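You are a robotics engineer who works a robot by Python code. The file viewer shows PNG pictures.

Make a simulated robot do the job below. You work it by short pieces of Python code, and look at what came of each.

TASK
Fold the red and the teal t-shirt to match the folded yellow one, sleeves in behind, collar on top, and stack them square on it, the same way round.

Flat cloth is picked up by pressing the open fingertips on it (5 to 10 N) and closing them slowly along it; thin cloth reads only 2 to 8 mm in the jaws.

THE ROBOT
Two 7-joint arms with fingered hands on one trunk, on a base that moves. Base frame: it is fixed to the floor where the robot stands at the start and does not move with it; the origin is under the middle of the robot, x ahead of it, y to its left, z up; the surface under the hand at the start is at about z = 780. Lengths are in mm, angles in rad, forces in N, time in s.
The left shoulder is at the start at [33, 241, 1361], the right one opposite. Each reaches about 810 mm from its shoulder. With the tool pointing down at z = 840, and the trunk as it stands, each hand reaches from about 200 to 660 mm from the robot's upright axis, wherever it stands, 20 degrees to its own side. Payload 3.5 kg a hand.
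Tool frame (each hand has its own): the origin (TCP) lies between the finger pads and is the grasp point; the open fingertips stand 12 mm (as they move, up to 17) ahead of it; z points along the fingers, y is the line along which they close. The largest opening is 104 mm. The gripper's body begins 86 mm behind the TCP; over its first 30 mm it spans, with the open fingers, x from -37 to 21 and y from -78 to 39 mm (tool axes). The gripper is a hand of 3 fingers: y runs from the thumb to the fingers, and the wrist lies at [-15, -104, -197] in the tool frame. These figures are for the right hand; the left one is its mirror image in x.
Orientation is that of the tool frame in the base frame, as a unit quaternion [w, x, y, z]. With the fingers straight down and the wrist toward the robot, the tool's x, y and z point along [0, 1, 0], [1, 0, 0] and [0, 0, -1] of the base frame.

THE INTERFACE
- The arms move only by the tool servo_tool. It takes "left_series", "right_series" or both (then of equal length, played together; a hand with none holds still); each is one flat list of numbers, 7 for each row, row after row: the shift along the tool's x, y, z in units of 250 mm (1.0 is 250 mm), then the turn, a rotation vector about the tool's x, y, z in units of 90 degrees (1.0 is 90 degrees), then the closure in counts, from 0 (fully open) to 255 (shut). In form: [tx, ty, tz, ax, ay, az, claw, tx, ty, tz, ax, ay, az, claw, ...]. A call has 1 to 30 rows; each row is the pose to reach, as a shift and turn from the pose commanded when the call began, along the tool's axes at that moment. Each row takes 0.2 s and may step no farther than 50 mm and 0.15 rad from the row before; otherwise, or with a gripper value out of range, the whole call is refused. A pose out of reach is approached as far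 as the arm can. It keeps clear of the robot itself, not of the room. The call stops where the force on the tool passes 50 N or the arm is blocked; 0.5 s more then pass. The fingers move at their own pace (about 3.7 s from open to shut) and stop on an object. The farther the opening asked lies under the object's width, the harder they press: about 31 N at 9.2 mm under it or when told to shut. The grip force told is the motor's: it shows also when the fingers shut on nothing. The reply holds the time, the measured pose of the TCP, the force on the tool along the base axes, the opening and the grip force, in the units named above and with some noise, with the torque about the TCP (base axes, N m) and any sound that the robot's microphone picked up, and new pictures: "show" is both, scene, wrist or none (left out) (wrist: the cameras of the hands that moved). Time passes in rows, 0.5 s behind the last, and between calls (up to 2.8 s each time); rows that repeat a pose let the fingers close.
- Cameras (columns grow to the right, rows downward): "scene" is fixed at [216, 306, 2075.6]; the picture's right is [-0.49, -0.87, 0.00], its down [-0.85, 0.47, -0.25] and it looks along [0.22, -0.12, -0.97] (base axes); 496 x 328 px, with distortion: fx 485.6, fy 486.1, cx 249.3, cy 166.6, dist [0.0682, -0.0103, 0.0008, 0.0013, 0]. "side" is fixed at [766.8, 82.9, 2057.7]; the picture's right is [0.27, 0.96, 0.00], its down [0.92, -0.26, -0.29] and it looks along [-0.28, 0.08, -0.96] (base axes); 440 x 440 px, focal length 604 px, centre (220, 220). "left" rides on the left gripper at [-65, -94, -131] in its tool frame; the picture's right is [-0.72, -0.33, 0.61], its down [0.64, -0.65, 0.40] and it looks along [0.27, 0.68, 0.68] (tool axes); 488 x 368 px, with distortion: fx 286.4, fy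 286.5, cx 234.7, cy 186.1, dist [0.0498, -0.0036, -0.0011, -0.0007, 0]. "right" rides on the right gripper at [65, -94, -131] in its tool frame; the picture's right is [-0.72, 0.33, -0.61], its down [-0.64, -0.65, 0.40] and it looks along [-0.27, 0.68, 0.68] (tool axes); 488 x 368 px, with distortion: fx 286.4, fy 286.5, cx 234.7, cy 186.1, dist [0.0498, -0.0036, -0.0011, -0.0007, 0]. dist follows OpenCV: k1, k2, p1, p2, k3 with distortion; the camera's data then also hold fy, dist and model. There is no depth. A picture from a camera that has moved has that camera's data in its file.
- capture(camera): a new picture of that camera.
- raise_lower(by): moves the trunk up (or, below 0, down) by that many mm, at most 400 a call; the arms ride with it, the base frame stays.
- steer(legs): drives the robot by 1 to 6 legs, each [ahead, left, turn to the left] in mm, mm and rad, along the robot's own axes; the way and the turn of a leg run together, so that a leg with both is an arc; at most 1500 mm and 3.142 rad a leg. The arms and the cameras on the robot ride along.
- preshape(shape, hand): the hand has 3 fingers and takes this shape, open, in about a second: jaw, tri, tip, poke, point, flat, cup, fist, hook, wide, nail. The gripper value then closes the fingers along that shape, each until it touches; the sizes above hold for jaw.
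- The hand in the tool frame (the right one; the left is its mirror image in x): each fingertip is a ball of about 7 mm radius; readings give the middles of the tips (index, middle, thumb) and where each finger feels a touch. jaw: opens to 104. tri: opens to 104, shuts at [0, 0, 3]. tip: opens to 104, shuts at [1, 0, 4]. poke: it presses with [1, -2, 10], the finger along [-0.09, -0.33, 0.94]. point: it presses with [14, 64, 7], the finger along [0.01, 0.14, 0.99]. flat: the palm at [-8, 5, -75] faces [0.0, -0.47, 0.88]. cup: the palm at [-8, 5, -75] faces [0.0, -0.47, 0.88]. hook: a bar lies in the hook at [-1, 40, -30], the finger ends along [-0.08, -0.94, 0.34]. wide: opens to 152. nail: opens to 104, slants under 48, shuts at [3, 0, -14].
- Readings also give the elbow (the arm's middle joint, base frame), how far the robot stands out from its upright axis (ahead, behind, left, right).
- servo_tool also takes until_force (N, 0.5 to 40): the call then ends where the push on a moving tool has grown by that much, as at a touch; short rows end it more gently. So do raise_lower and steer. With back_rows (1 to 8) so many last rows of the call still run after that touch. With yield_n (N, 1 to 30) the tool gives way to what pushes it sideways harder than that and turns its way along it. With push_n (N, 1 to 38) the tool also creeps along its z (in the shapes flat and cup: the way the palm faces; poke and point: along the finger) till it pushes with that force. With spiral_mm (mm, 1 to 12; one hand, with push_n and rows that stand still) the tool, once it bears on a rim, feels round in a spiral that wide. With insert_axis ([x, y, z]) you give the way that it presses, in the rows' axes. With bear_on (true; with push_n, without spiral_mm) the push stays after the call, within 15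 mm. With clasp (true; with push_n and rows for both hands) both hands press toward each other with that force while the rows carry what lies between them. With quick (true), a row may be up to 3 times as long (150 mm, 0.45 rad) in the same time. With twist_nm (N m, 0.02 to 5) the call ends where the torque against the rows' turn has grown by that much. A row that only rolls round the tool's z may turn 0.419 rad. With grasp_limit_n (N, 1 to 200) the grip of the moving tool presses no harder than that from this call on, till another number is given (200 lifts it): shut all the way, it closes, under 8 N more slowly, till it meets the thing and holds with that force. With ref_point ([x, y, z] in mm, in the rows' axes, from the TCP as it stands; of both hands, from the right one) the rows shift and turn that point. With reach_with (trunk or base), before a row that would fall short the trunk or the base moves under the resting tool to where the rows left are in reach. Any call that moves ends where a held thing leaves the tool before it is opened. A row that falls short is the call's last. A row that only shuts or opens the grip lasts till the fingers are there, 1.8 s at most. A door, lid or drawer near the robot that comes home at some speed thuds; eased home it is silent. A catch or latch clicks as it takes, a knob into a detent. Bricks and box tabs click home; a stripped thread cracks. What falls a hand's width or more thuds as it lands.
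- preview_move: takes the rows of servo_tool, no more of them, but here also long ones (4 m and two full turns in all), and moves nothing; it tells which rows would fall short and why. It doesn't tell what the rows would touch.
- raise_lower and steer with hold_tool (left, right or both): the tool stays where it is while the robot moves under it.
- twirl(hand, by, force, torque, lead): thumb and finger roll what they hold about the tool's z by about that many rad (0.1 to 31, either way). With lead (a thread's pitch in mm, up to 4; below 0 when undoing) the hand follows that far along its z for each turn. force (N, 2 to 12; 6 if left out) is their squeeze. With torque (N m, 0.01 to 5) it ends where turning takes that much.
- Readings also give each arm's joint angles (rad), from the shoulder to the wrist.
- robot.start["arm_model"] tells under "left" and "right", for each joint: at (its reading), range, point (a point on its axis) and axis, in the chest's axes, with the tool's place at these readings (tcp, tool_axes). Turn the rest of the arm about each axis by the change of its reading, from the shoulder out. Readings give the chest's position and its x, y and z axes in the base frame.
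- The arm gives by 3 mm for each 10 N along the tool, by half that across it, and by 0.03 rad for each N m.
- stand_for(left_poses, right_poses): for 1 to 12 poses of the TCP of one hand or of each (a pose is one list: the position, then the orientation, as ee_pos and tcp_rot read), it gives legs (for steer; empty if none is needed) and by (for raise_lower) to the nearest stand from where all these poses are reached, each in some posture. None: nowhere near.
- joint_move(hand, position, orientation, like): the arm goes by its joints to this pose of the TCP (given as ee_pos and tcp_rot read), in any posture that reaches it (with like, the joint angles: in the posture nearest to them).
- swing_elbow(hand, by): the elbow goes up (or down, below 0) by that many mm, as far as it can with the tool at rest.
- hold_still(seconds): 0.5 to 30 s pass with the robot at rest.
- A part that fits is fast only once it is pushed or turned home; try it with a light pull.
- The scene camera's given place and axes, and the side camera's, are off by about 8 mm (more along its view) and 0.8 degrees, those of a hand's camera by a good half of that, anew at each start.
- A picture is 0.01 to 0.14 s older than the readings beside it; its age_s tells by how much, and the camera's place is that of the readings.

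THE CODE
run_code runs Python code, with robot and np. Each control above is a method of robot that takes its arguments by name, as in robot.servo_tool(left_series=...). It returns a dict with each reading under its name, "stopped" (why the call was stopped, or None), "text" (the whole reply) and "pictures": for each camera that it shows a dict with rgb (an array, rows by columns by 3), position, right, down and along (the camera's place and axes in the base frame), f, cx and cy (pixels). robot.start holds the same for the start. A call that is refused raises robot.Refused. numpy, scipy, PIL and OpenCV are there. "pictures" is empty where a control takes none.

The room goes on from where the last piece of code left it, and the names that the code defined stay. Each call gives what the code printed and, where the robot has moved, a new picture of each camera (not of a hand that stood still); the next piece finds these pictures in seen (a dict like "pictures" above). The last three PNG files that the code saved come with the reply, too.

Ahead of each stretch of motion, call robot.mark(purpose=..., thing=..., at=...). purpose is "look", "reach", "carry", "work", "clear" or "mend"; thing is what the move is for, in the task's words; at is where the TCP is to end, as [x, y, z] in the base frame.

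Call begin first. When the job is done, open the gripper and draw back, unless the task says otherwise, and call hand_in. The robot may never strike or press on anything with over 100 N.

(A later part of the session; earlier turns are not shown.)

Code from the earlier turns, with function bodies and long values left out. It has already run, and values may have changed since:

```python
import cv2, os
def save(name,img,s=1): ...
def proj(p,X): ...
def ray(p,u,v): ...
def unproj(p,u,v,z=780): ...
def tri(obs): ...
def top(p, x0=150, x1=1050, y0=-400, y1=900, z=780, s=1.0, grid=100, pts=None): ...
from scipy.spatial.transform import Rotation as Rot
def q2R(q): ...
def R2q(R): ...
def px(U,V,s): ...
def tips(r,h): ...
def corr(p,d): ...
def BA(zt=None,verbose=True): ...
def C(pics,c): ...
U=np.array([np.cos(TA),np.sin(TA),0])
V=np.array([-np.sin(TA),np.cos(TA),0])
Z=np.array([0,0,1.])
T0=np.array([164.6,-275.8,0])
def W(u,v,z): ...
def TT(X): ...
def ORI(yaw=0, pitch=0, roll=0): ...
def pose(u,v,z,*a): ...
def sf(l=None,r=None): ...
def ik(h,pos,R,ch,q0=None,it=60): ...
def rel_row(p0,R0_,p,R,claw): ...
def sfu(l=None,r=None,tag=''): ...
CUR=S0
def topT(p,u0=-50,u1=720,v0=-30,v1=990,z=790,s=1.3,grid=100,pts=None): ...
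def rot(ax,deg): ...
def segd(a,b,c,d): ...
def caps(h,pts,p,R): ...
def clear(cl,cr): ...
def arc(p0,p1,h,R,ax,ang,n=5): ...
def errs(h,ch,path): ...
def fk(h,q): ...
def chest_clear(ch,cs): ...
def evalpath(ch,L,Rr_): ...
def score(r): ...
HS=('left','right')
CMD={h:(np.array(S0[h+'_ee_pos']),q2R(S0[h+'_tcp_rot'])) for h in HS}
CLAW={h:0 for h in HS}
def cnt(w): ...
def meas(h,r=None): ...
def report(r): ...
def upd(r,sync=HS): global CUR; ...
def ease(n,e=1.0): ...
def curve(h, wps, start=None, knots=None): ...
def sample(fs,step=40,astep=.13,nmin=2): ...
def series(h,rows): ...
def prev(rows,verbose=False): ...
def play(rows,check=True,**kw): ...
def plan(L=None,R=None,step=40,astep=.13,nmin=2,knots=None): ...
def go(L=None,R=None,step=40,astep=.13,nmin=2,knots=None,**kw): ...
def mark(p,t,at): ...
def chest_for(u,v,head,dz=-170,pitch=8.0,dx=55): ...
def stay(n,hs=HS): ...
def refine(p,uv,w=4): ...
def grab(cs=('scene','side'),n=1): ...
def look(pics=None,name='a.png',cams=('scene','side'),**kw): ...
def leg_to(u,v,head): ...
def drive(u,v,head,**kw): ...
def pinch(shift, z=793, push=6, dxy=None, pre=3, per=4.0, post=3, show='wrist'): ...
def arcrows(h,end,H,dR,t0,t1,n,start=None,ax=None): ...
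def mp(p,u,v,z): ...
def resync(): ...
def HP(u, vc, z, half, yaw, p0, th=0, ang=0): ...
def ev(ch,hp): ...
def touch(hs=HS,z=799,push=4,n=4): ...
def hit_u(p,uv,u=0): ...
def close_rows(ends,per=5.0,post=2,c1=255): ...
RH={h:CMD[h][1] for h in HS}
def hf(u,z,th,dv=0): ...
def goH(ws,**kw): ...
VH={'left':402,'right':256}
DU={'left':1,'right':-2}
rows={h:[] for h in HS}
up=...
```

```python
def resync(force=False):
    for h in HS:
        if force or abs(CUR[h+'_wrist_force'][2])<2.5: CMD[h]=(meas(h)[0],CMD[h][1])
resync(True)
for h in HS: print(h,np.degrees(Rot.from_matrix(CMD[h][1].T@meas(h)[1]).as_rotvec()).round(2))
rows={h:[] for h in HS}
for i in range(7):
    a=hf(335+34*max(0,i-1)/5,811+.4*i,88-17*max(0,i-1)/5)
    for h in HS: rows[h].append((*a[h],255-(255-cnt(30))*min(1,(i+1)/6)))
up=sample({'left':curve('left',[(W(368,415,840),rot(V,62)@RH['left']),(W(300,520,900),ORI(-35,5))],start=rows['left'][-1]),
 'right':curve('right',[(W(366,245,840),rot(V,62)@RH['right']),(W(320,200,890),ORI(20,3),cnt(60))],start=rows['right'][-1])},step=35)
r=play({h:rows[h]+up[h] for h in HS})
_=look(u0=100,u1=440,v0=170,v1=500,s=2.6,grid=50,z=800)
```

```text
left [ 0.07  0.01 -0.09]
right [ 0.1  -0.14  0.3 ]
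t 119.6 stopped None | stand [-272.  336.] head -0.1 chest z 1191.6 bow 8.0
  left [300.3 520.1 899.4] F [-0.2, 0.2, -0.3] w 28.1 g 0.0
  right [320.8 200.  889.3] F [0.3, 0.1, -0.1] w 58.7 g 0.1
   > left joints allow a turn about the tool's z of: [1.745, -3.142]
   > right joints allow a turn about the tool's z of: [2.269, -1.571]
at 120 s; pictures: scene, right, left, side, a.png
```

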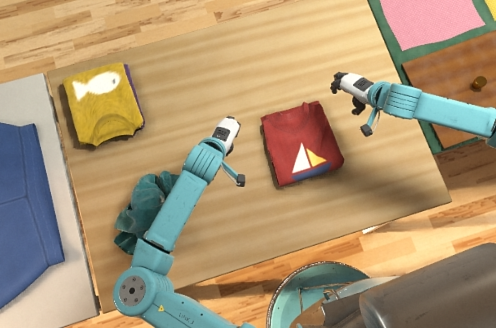

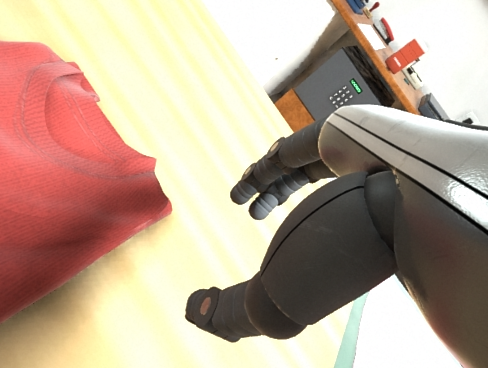

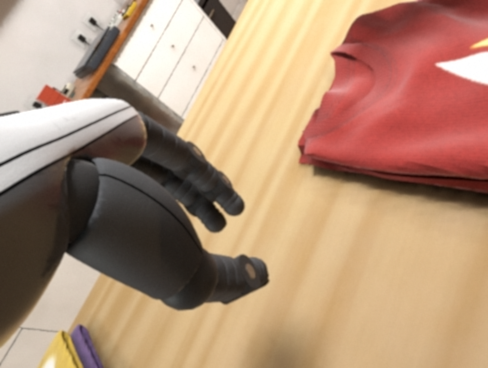

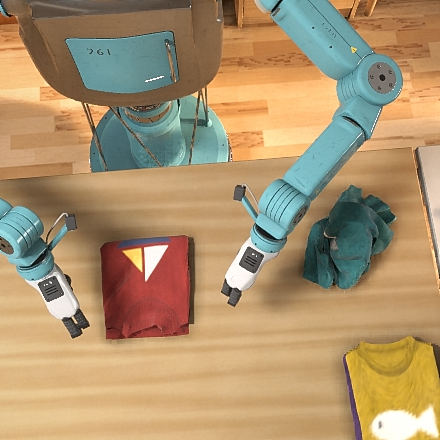

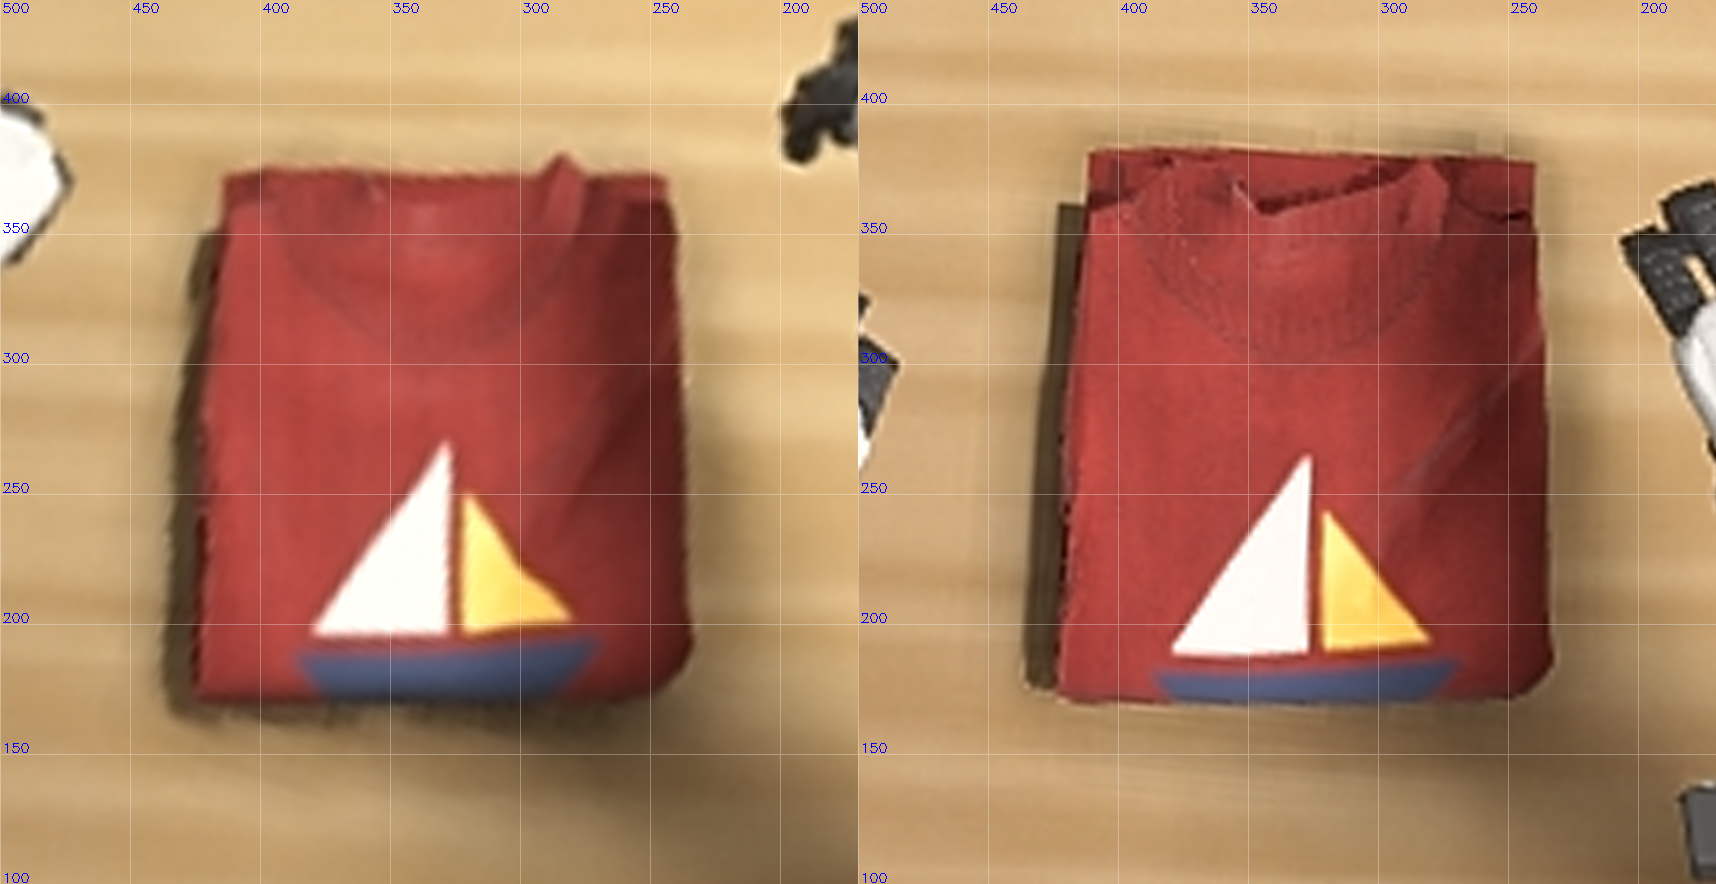

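```python
resync()
PC=np.array([273,329])
y0=-52
st=(W(258,329,830),ORI(y0,1),0)
rows=plan([(W(120,560,900),ORI(-38,15))],[(W(275,300,875),ORI(-30,1),cnt(90)),st],step=30)
def spinrows(p0,R0_,cen,c1,ang,n):
    out=[]
    for s in ease(n):
        Rz=rot(Z,ang*s); c=cen+(c1-cen)*s
        out.append((c+Rz@(p0-cen),Rz@R0_,0))
    return out
sp=spinrows(W(258,329,800),ORI(y0,1),W(*PC,800),W(160,337,800),180,28)
sl=[(W(73,337,800),sp[-1][1],0)]
n=len(sp)+1
print(prev({'left':rows['left']+[rows['left'][-1]]*n,'right':rows['right']+sp+sl},True))
```

```text
PREVIEW every row is in reach
left fingertips at the last pose, as now bent (base frame): [[397.0, 231.0, 903.0], [410.0, 242.0, 903.0], [372.0, 268.0, 893.0]]
right fingertips at the last pose, as now bent (base frame): [[276.0, 72.0, 798.0], [291.0, 80.0, 798.0], [316.0, 8.0, 798.0]]
True
at 120 s; pictures: scene, side
```

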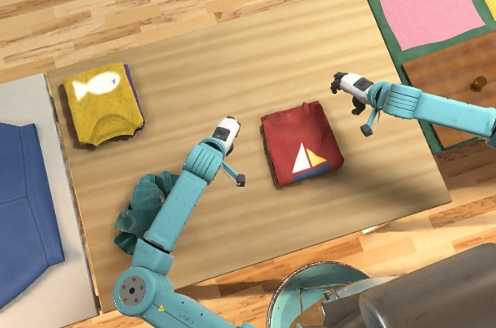

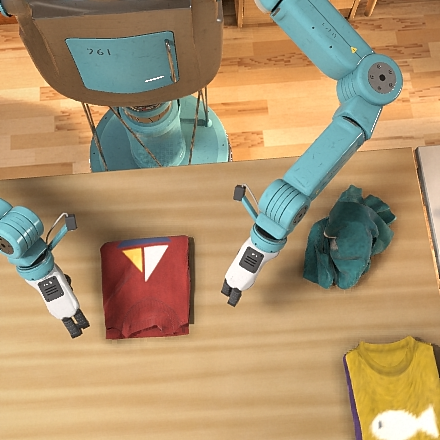

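```python
mark('reach','red t-shirt',W(258,329,800))
r=play(rows)
r=touch(('right',),z=802,push=5,n=5)
print(r['right_fingertips'])
```

```text
t 122.6 stopped None | stand [-272.  336.] head -0.1 chest z 1191.3 bow 8.0
  left [119.8 559.3 901.4] F [-0.7, -0.8, -0.3] w 28.1 g 0.0
  right [258.  328.9 830.6] F [-0.5, 0.4, -0.3] w 96.8 g 0.0
   > left joints allow a turn about the tool's z of: [0.0, -0.175]
   > right joints allow a turn about the tool's z of: [0.524, -1.92]
t 124.4 stopped None | stand [-272.  336.] head -0.1 chest z 1191.7 bow 8.0
  left [119.9 559.4 901.6] F [-0.9, -1.3, -0.8] w 28.1 g 0.1
  right [257.7 328.8 802.6] F [0.0, -0.2, 0.9] w 96.8 g 0.1
   > right joints allow a turn about the tool's z of: [0.524, -1.92]
t 126.0 stopped None | stand [-272.  336.] head -0.1 chest z 1191.7 bow 8.0
  left [119.8 559.4 901.6] F [-1.0, -0.7, -1.1] w 28.1 g 0.1
  right [257.4 329.2 799.4] F [-0.9, 0.8, 2.3] w 94.0 g 0.0
   > left_mean force: [-0.74, -0.92, -0.59]
   > right_mean force: [-0.53, 0.3, 1.97]
   > right joints allow a turn about the tool's z of: [0.524, -1.92]
[[6.4, 60.1, 2.3], [-10.6, 59.2, 3.5], [1.4, -56.3, 0.9]]
at 126 s; pictures: scene, right, left, side
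```

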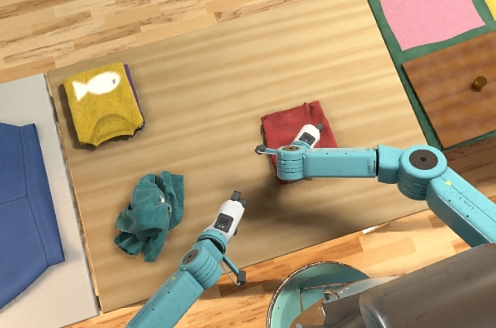

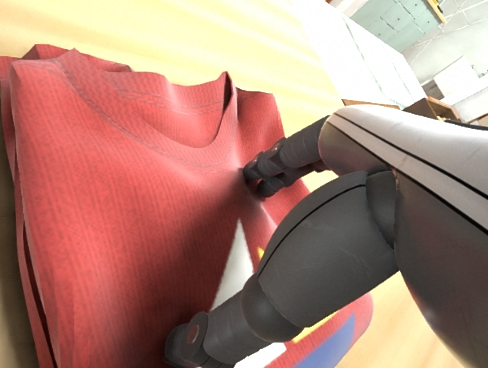

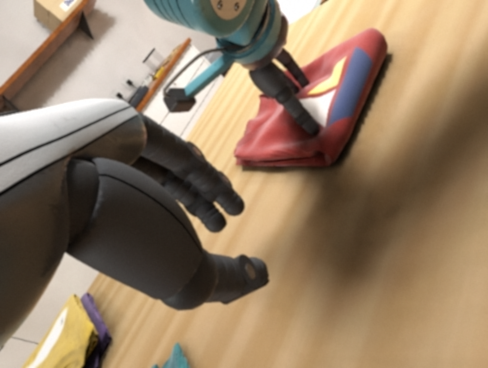

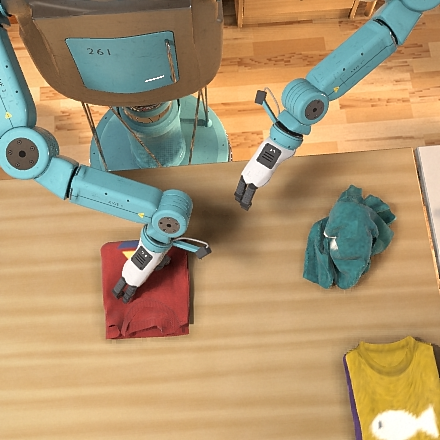

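```python
p0,R0_=CMD['right']; z=p0[2]
sp=spinrows(p0,R0_,W(*PC,z),W(160,337,z),180,28)
c=cnt(97)
sp=[(p0,R0_,c)]*2+[(p,R,c) for p,R,_ in sp]
mark('work','red t-shirt',sp[-1][0])
r=play({'right':sp},check=False,push_n=5,show='wrist')
_=look(u0=-20,u1=320,v0=170,v1=500,s=2.6,grid=50,z=800)
```

```text
t 137.3 stopped None | stand [-272.  336.] head -0.1 chest z 1191.7 bow 8.0
  left [119.8 559.3 901.7] F [-1.0, -0.7, -0.6] w 28.1 g 0.1
  right [176.8 336.9 798.4] F [0.5, -1.7, 4.3] w 90.4 g 0.1
   > right joints allow a turn about the tool's z of: [0.698, -0.873]
at 137 s; pictures: scene, right, side, a.png
```

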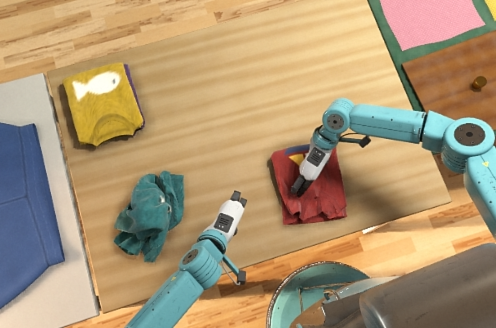

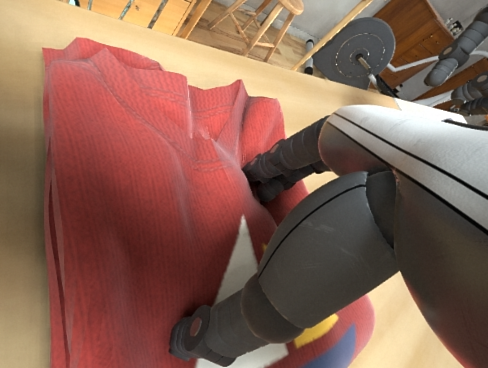

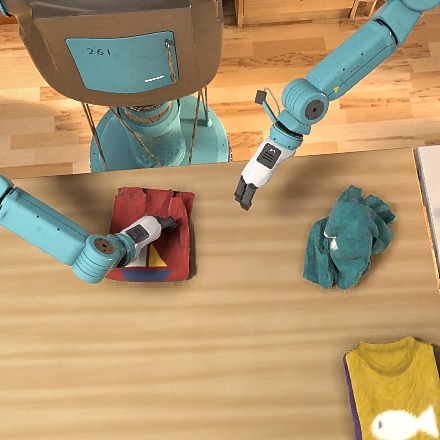

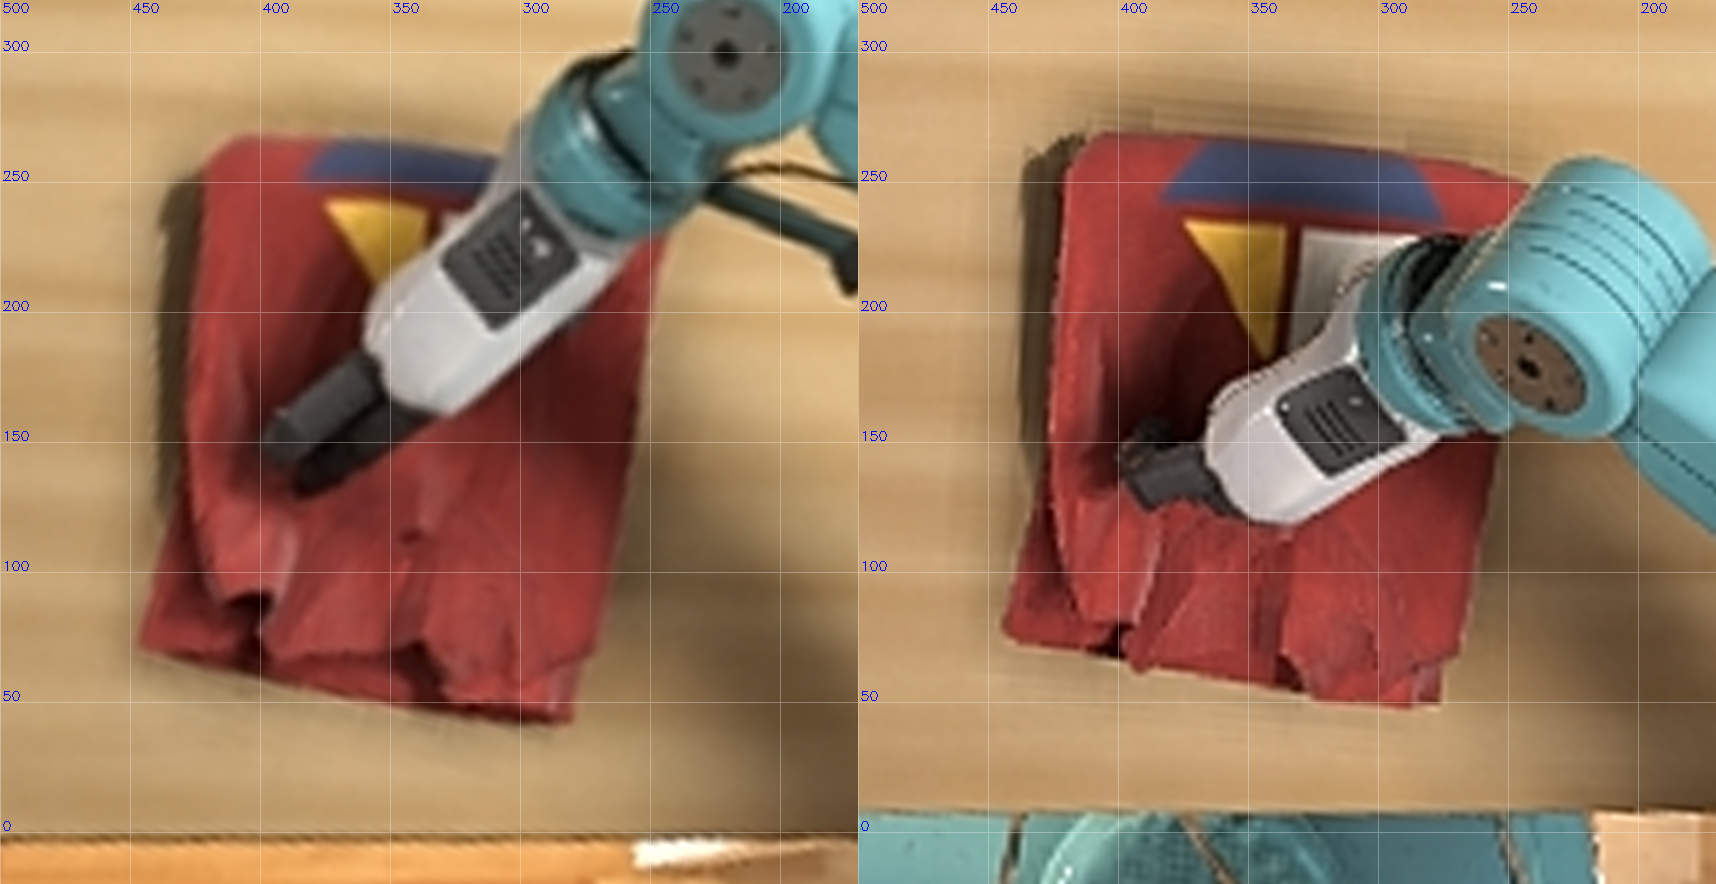

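```python
p0,R0_=CMD['right']; z=p0[2]
sp=spinrows(p0,R0_,W(158,345,z),W(56,345,z),10,10)
sp=[(p,R,max(0,c-6*(i+1))) for i,(p,R,_) in enumerate(sp)]
mark('work','red t-shirt',sp[-1][0])
r=play({'right':sp},push_n=4,show='wrist')
_=look(u0=-100,u1=240,v0=170,v1=500,s=2.6,grid=50,z=795)
```

```text
t 139.9 stopped None | stand [-272.  336.] head -0.1 chest z 1191.7 bow 8.0
  left [119.8 559.5 901.6] F [-0.7, -1.0, -0.7] w 28.1 g 0.1
  right [ 75.7 341.2 798. ] F [1.5, 0.6, 4.3] w 87.8 g 0.0
   > right joints allow a turn about the tool's z of: [0.698, -2.269]
at 140 s; pictures: scene, right, side, a.png
```

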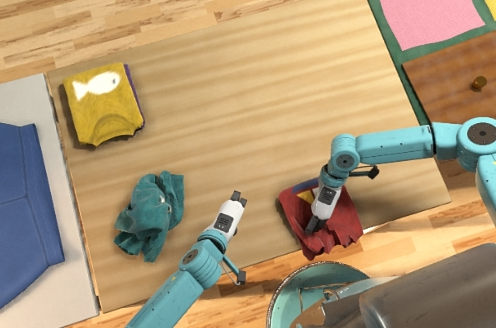

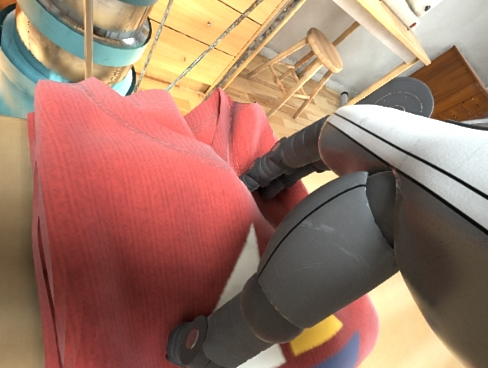

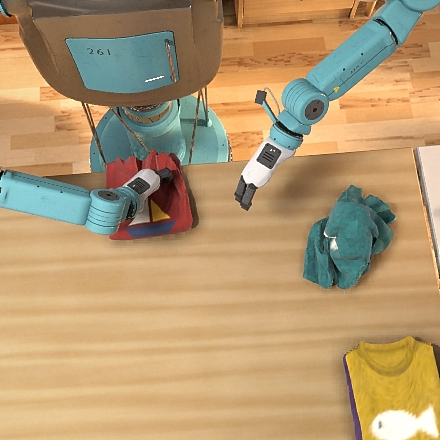

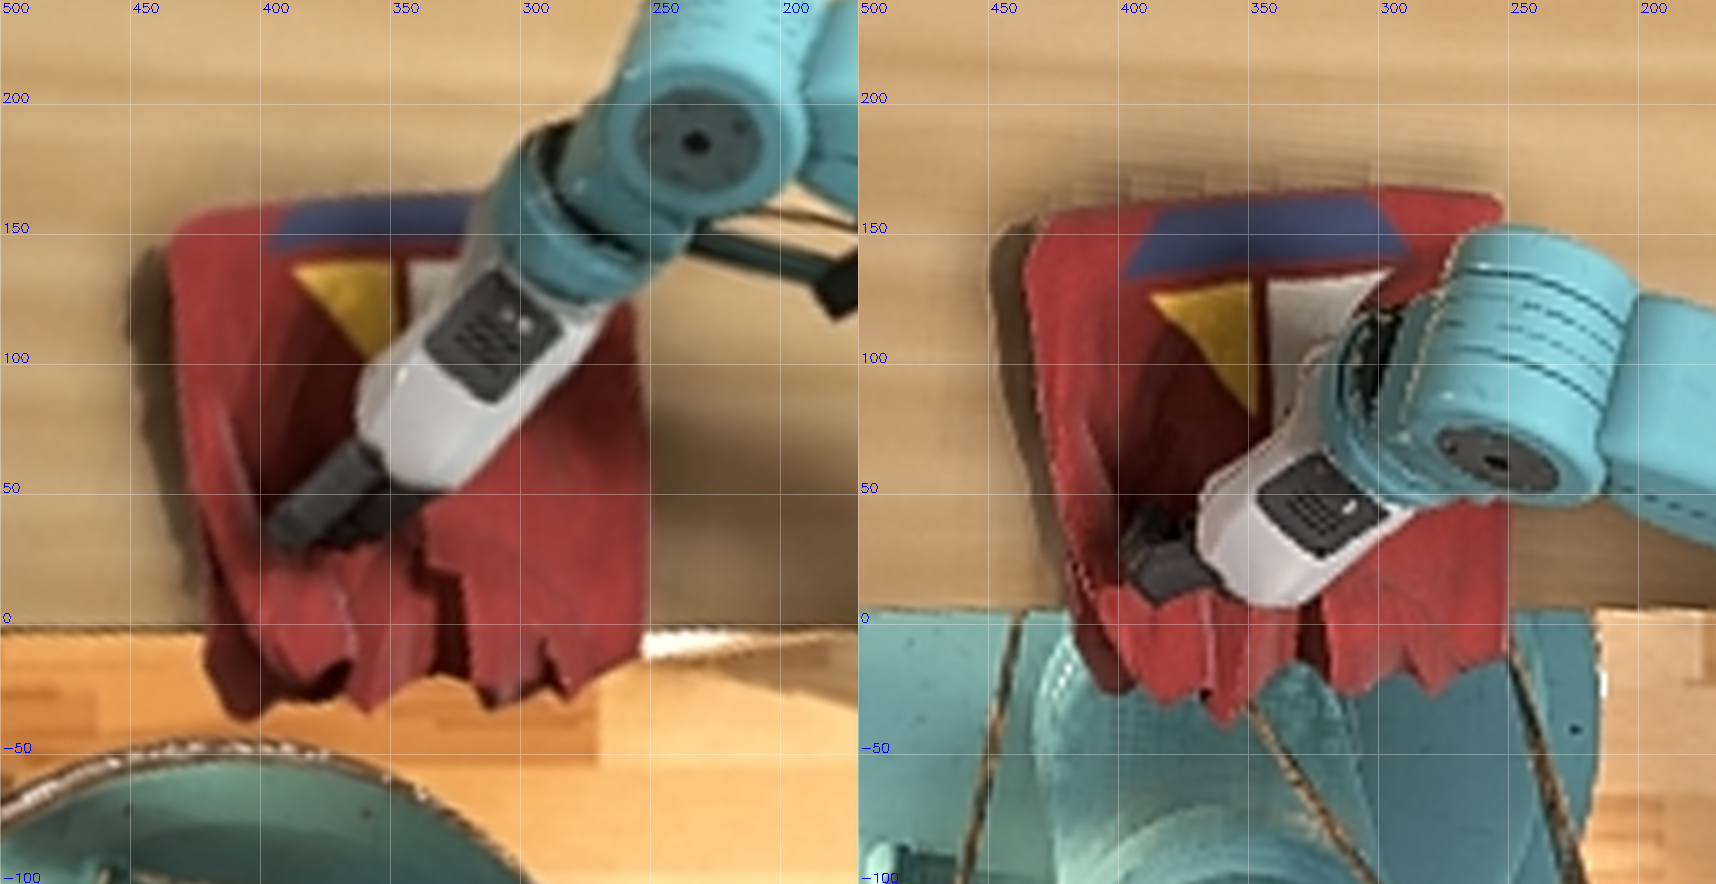

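```python
mark('clear','red t-shirt',W(90,250,890))
CLAW['right']=cnt(88)
r=go(R=[(W(76,341,840),),(W(100,235,890),ORI(75,5),cnt(60))],step=30)
_=look(u0=-100,u1=240,v0=170,v1=500,s=2.6,grid=50,z=795)
```

```text
t 143.2 stopped None | stand [-272.  336.] head -0.1 chest z 1192.1 bow 8.0
  left [119.9 559.4 901.6] F [-1.0, -0.3, -0.5] w 28.1 g 0.0
  right [ 99.9 234.1 889.9] F [0.0, 0.2, -0.4] w 58.7 g 0.1
   > right joints allow a turn about the tool's z of: [2.443, -3.491]
at 143 s; pictures: scene, right, side, a.png
```

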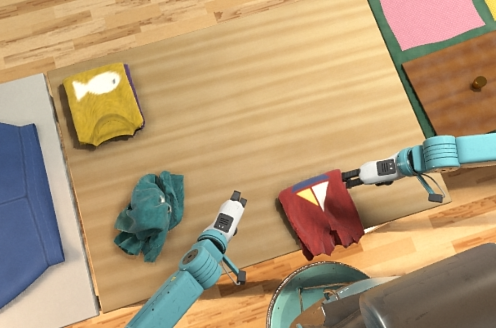

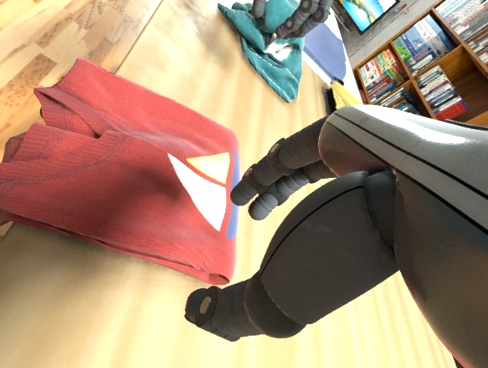

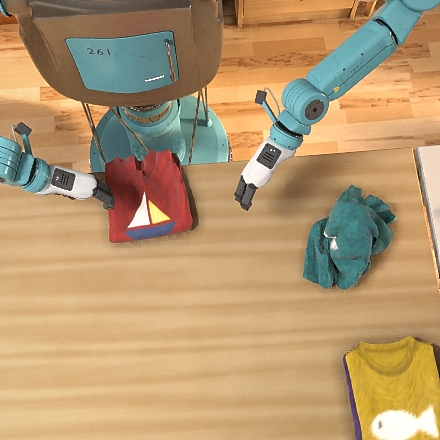

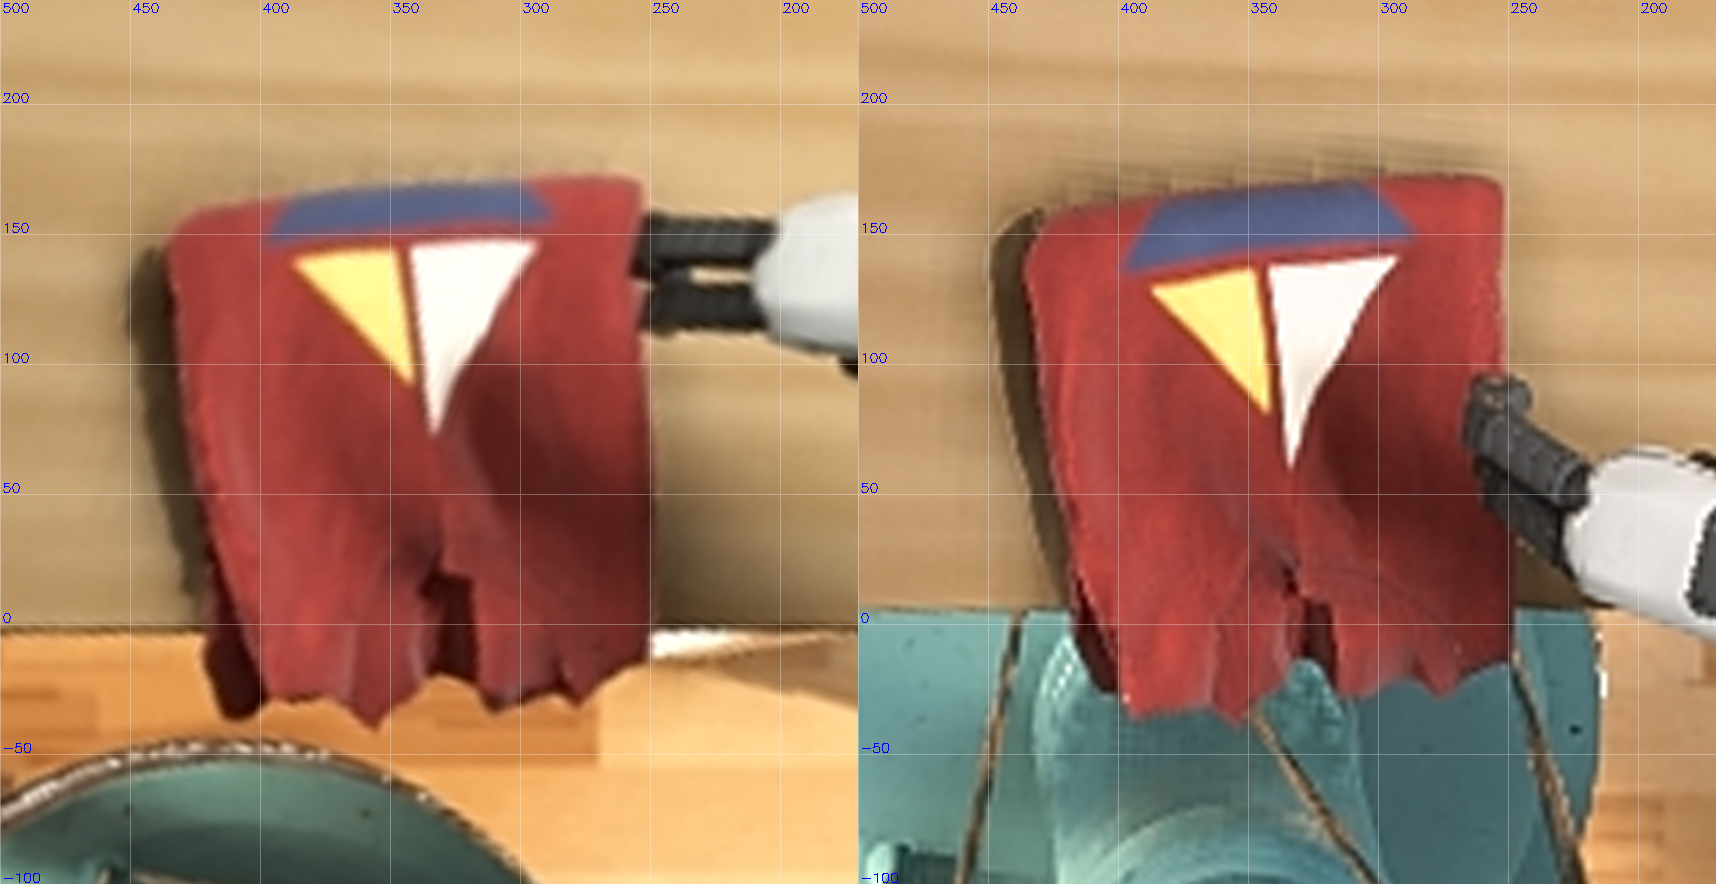

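```python
VC=335
mark('reach','red t-shirt',W(-66,VC+85,780))
r=drive(-404,VC,0)
c=HP(-70,VC,778,85,35,60)
r=go([(W(-55,480,850),ORI(-36,38),cnt(50)),(*c['left'],cnt(64))],[(W(-60,240,845),ORI(50,35)),(*c['right'],cnt(64))],step=32,show='wrist')
pics=grab(('scene','side','left','right'),2)
look(pics,u0=-100,u1=100,v0=200,v1=480,z=780,s=3,grid=20)
save('b.png',np.hstack([pics['left']['rgb'][60:340,150:488],pics['right']['rgb'][60:340,0:338]]),2.8)
```

```text
t 145.0 stopped None | stand [-406.  335.] head -0.1 chest z 1192.0 bow 8.0
  left [-12.8 559.  901.3] F [-0.9, -0.6, -0.2] w 28.1 g 0.0
  right [-33.3 233.7 889.6] F [0.1, -0.3, -0.3] w 59.0 g 0.0
t 148.0 stopped None | stand [-406.  335.] head -0.1 chest z 1192.1 bow 8.0
  left [-71.4 419.7 778.3] F [-0.4, -0.6, -1.2] w 63.7 g 0.0
  right [-70.9 250.  778.4] F [0.3, -0.4, -0.2] w 63.7 g 0.1
   > left joints allow a turn about the tool's z of: [3.84, -1.92]
   > right joints allow a turn about the tool's z of: [0.524, -2.967]
at 148 s; pictures: scene, right, left, side, a.png, b.png
```

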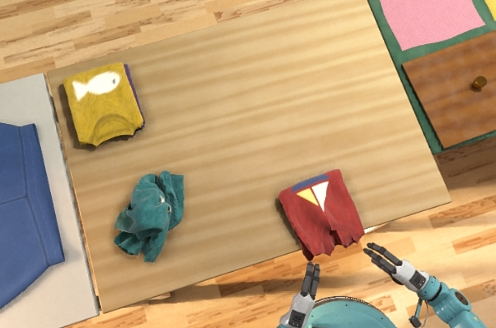

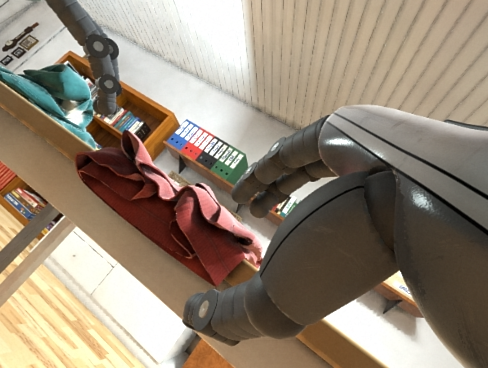

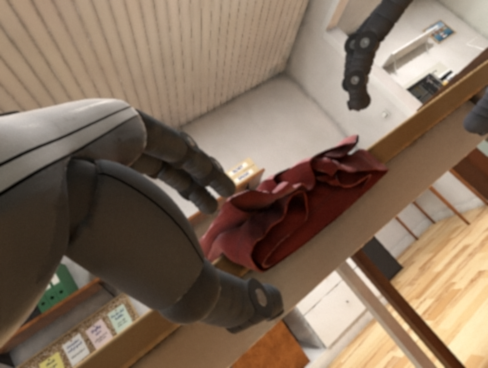

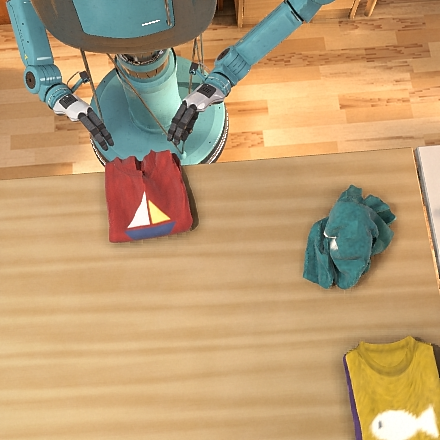

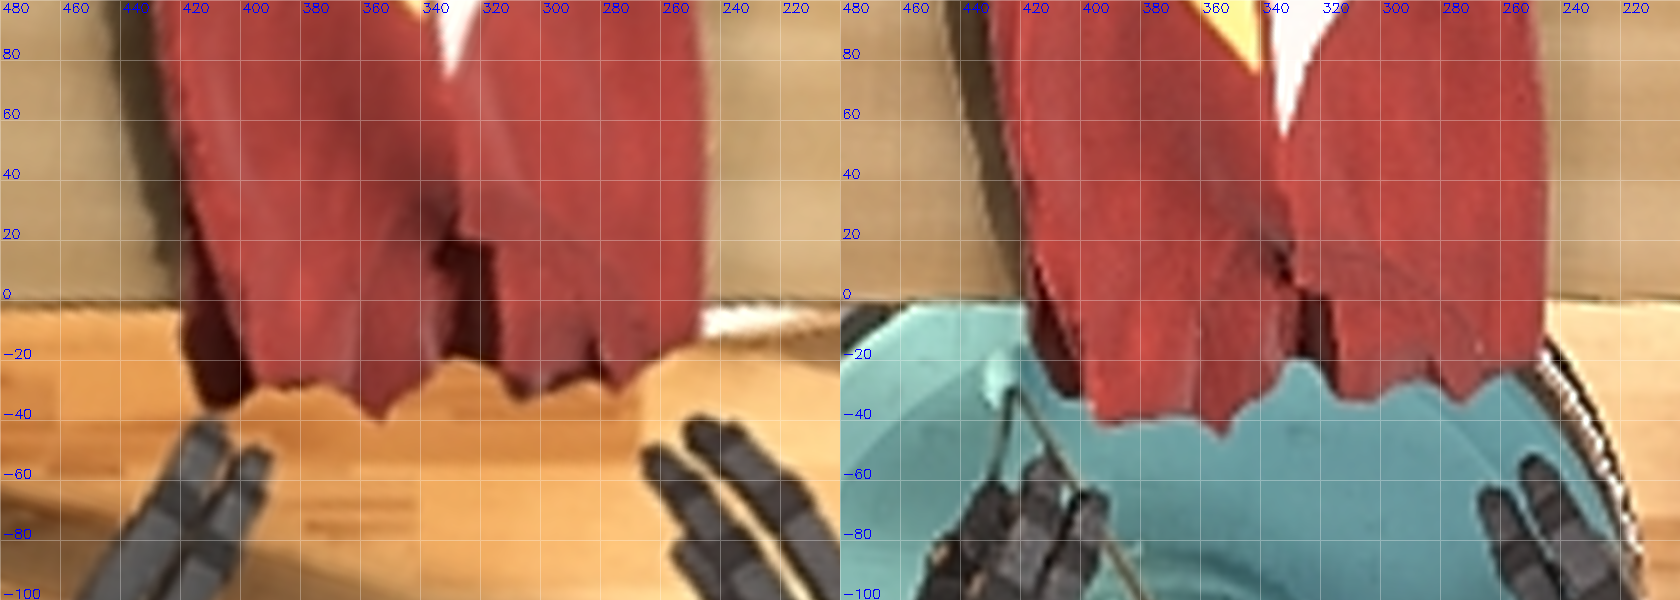

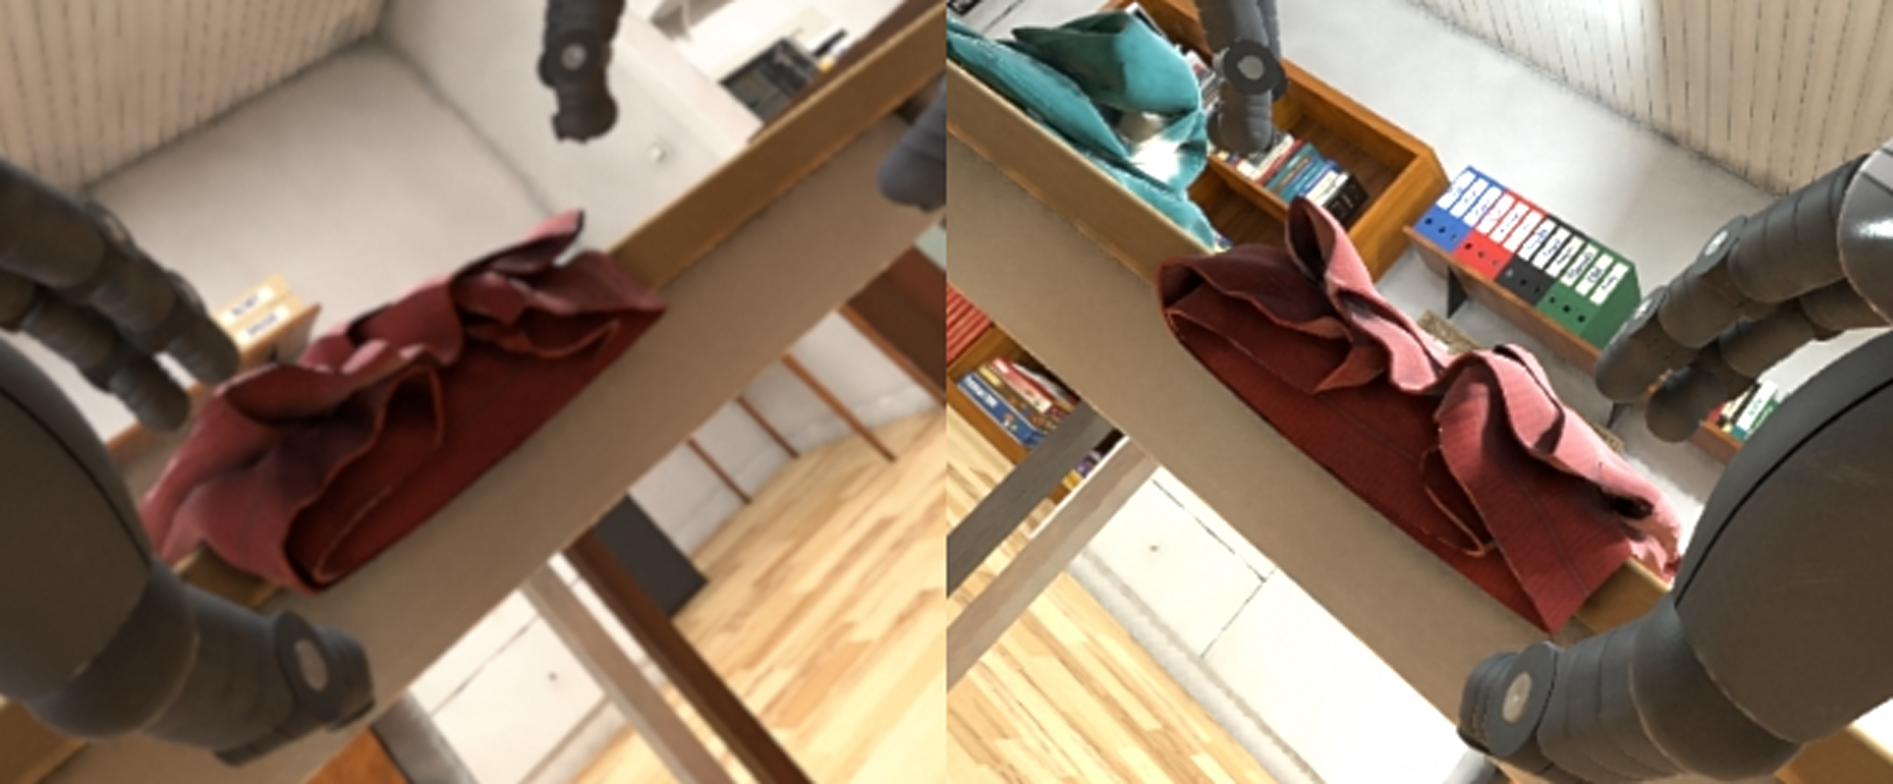

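```python
def frontT(p,u=-25,v0=220,v1=460,z0=730,z1=830,s=6,grid=20,pts=None):
    H=int((z1-z0)*s);Wd=int((v1-v0)*s)
    zs=z1-(np.arange(H)+.5)/s; vs=v1-(np.arange(Wd)+.5)/s
    zz,vv=np.meshgrid(zs,vs,indexing='ij')
    X=T0+u*U+vv[...,None]*V+zz[...,None]*Z
    uv=proj(p,X).astype(np.float32); im=cv2.remap(p['rgb'],uv[...,0],uv[...,1],cv2.INTER_CUBIC)
    im=(255*(im/255.)**.7).astype(np.uint8); ov=im.copy()
    gz=range(int(np.ceil(z0/grid))*grid,z1+1,grid); gv=range(int(np.ceil(v0/grid))*grid,v1+1,grid)
    for x in gz: r_=int((z1-x)*s); cv2.line(ov,(0,r_),(Wd,r_),(255,255,255),1)
    for y in gv: c=int((v1-y)*s); cv2.line(ov,(c,0),(c,H),(255,255,255),1)
    im=cv2.addWeighted(ov,.3,im,.7,0)
    for x in gz: cv2.putText(im,str(x),(2,int((z1-x)*s)-2),0,.45,(0,0,255),1)
    for y in gv: cv2.putText(im,str(y),(int((v1-y)*s)+2,12),0,.45,(0,0,255),1)
    return im
pl,pr=C(pics,'left'),C(pics,'right')
save('a.png',np.vstack([frontT(pl,-28),frontT(pr,-28)]))
def L28(x,y): return (150+(x+.5)/2.8-.5,60+(y+.5)/2.8-.5)
def R28(x,y): return ((x-946+.5)/2.8-.5,60+(y+.5)/2.8-.5)
for nm,a,b in(('hemL bottom',(318,588),(1168,330)),('hemR corner',(666,309),(1553,634)),('shoulder L',(220,392),(1297,198)),('shoulder R',(581,211),(1648,510))):
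    X,e=tri([(pl,*L28(*a)),(pr,*R28(*b))]); print(nm,TT(X).round(),e)
```

```text
hemL bottom [-20. 406. 751.] [array([1.3, 1.6]), array([ 1.3, -1.3])]
hemR corner [-12. 253. 751.] [array([1.1, 1.1]), array([ 1.1, -1.6])]
shoulder L [-29. 397. 807.] [array([1.3, 1.9]), array([ 1.1, -1.6])]
shoulder R [-13. 251. 793.] [array([1.3, 1.7]), array([ 1.4, -2.2])]
at 148 s; pictures: a.png
```

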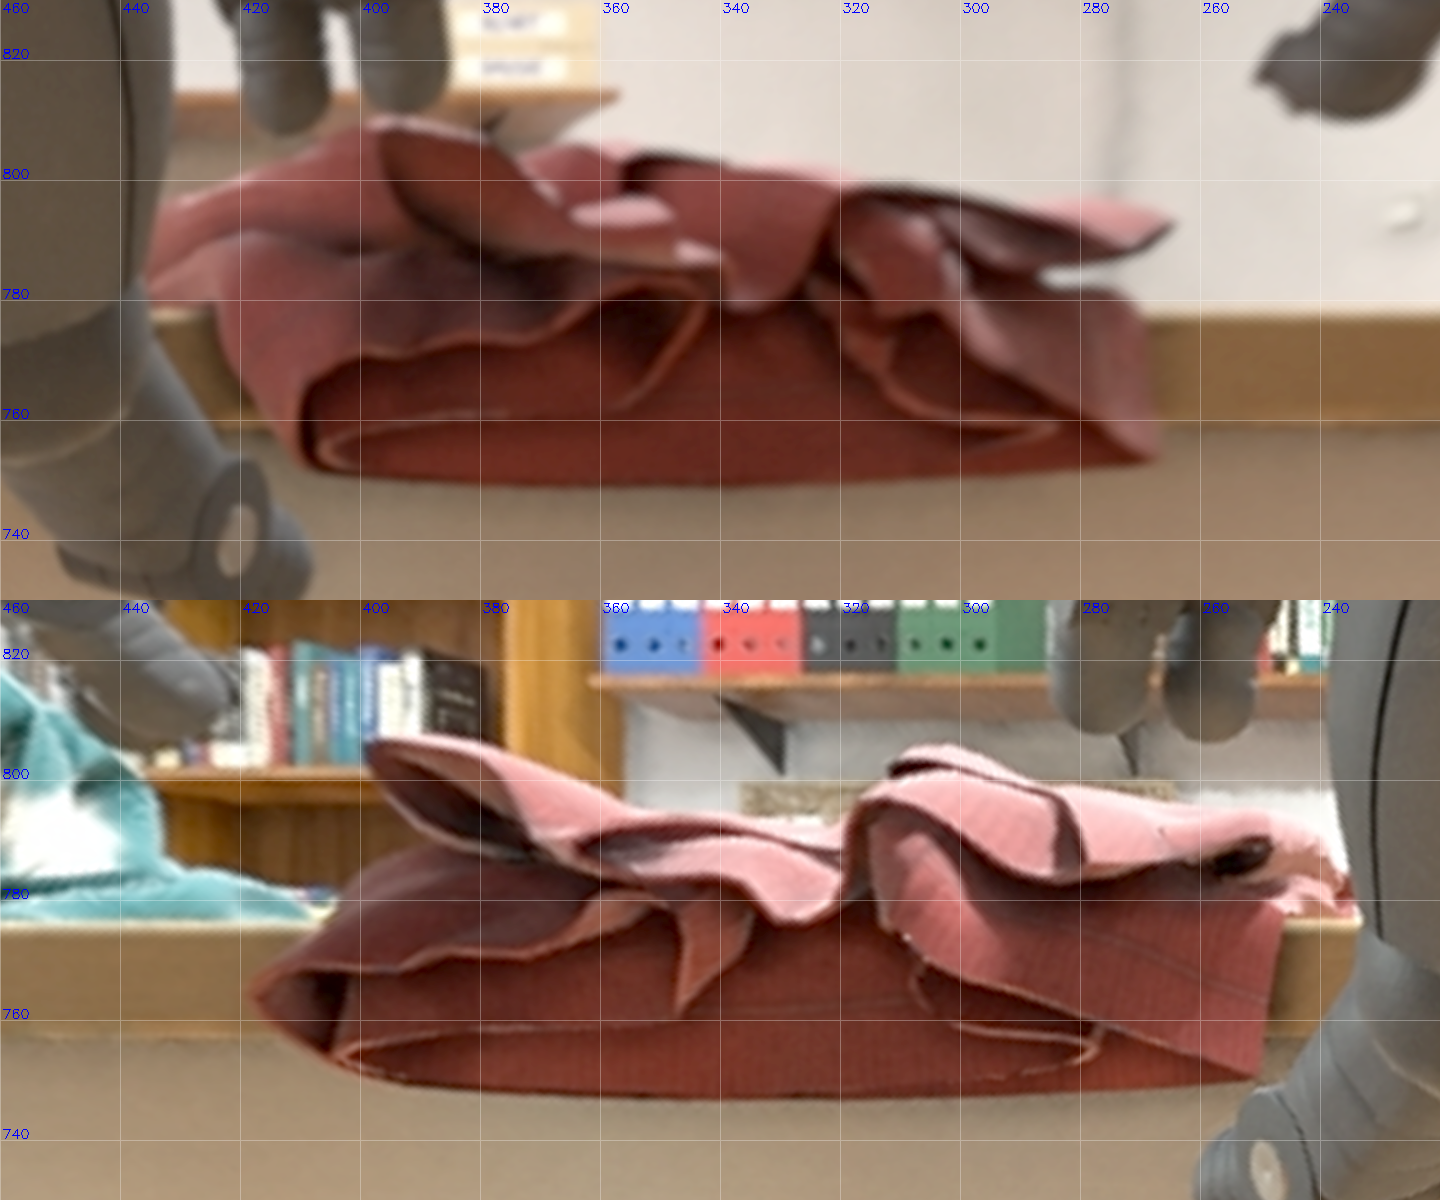

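```python
resync(True)
mark('mend','red t-shirt',W(-20,388,803))
rows=plan([(W(-48,402,800),None,cnt(40)),(W(-20,388,802),None,cnt(36))],[(W(-42,262,796),None,cnt(40)),(W(-11,271,797),None,cnt(36))],step=12,nmin=7)
r=play(rows,show='wrist'); a=r['pictures']
r=play(close_rows({'left':W(-20,388,804),'right':W(-10,266,800)}),check=False,show='wrist'); b=r['pictures']
print(r['left_fingertips'],r['right_fingertips'])
save('b.png',np.vstack([np.hstack([x['left']['rgb'][100:320,140:460],x['right']['rgb'][100:320,20:340]]) for x in(a,b)]),2.8)
```

```text
t 150.0 stopped None | stand [-406.  335.] head -0.1 chest z 1192.2 bow 8.0
  left [-19.  388.3 801.4] F [-0.8, -1.7, -1.8] w 37.4 g 0.1
  right [-10.5 271.3 796.4] F [-0.2, -0.6, -0.5] w 37.1 g 0.0
   > left joints allow a turn about the tool's z of: [4.538, -1.745]
   > right joints allow a turn about the tool's z of: [0.349, -4.363]
t 154.3 stopped None | stand [-406.  335.] head -0.1 chest z 1192.2 bow 8.0
  left [-19.4 388.3 803.5] F [-1.6, -1.2, -1.8] w 4.3 g 31.2
  right [ -9.2 266.  799.9] F [0.4, -0.4, -0.2] w 2.9 g 31.6
   > left_mean force: [-1.17, -1.39, -1.6]
   > right_mean force: [0.14, -0.04, -0.16]
   > left joints allow a turn about the tool's z of: [4.538, -1.745]
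   > right joints allow a turn about the tool's z of: [0.524, -4.363]
[[-6.0, 8.0, 2.4], [11.0, 8.5, 2.8], [2.7, -3.2, -0.4]] [[7.4, 7.1, 3.5], [-10.8, 5.5, 2.4], [-1.2, -2.4, 1.3]]
at 154 s; pictures: scene, right, left, side, b.png
```

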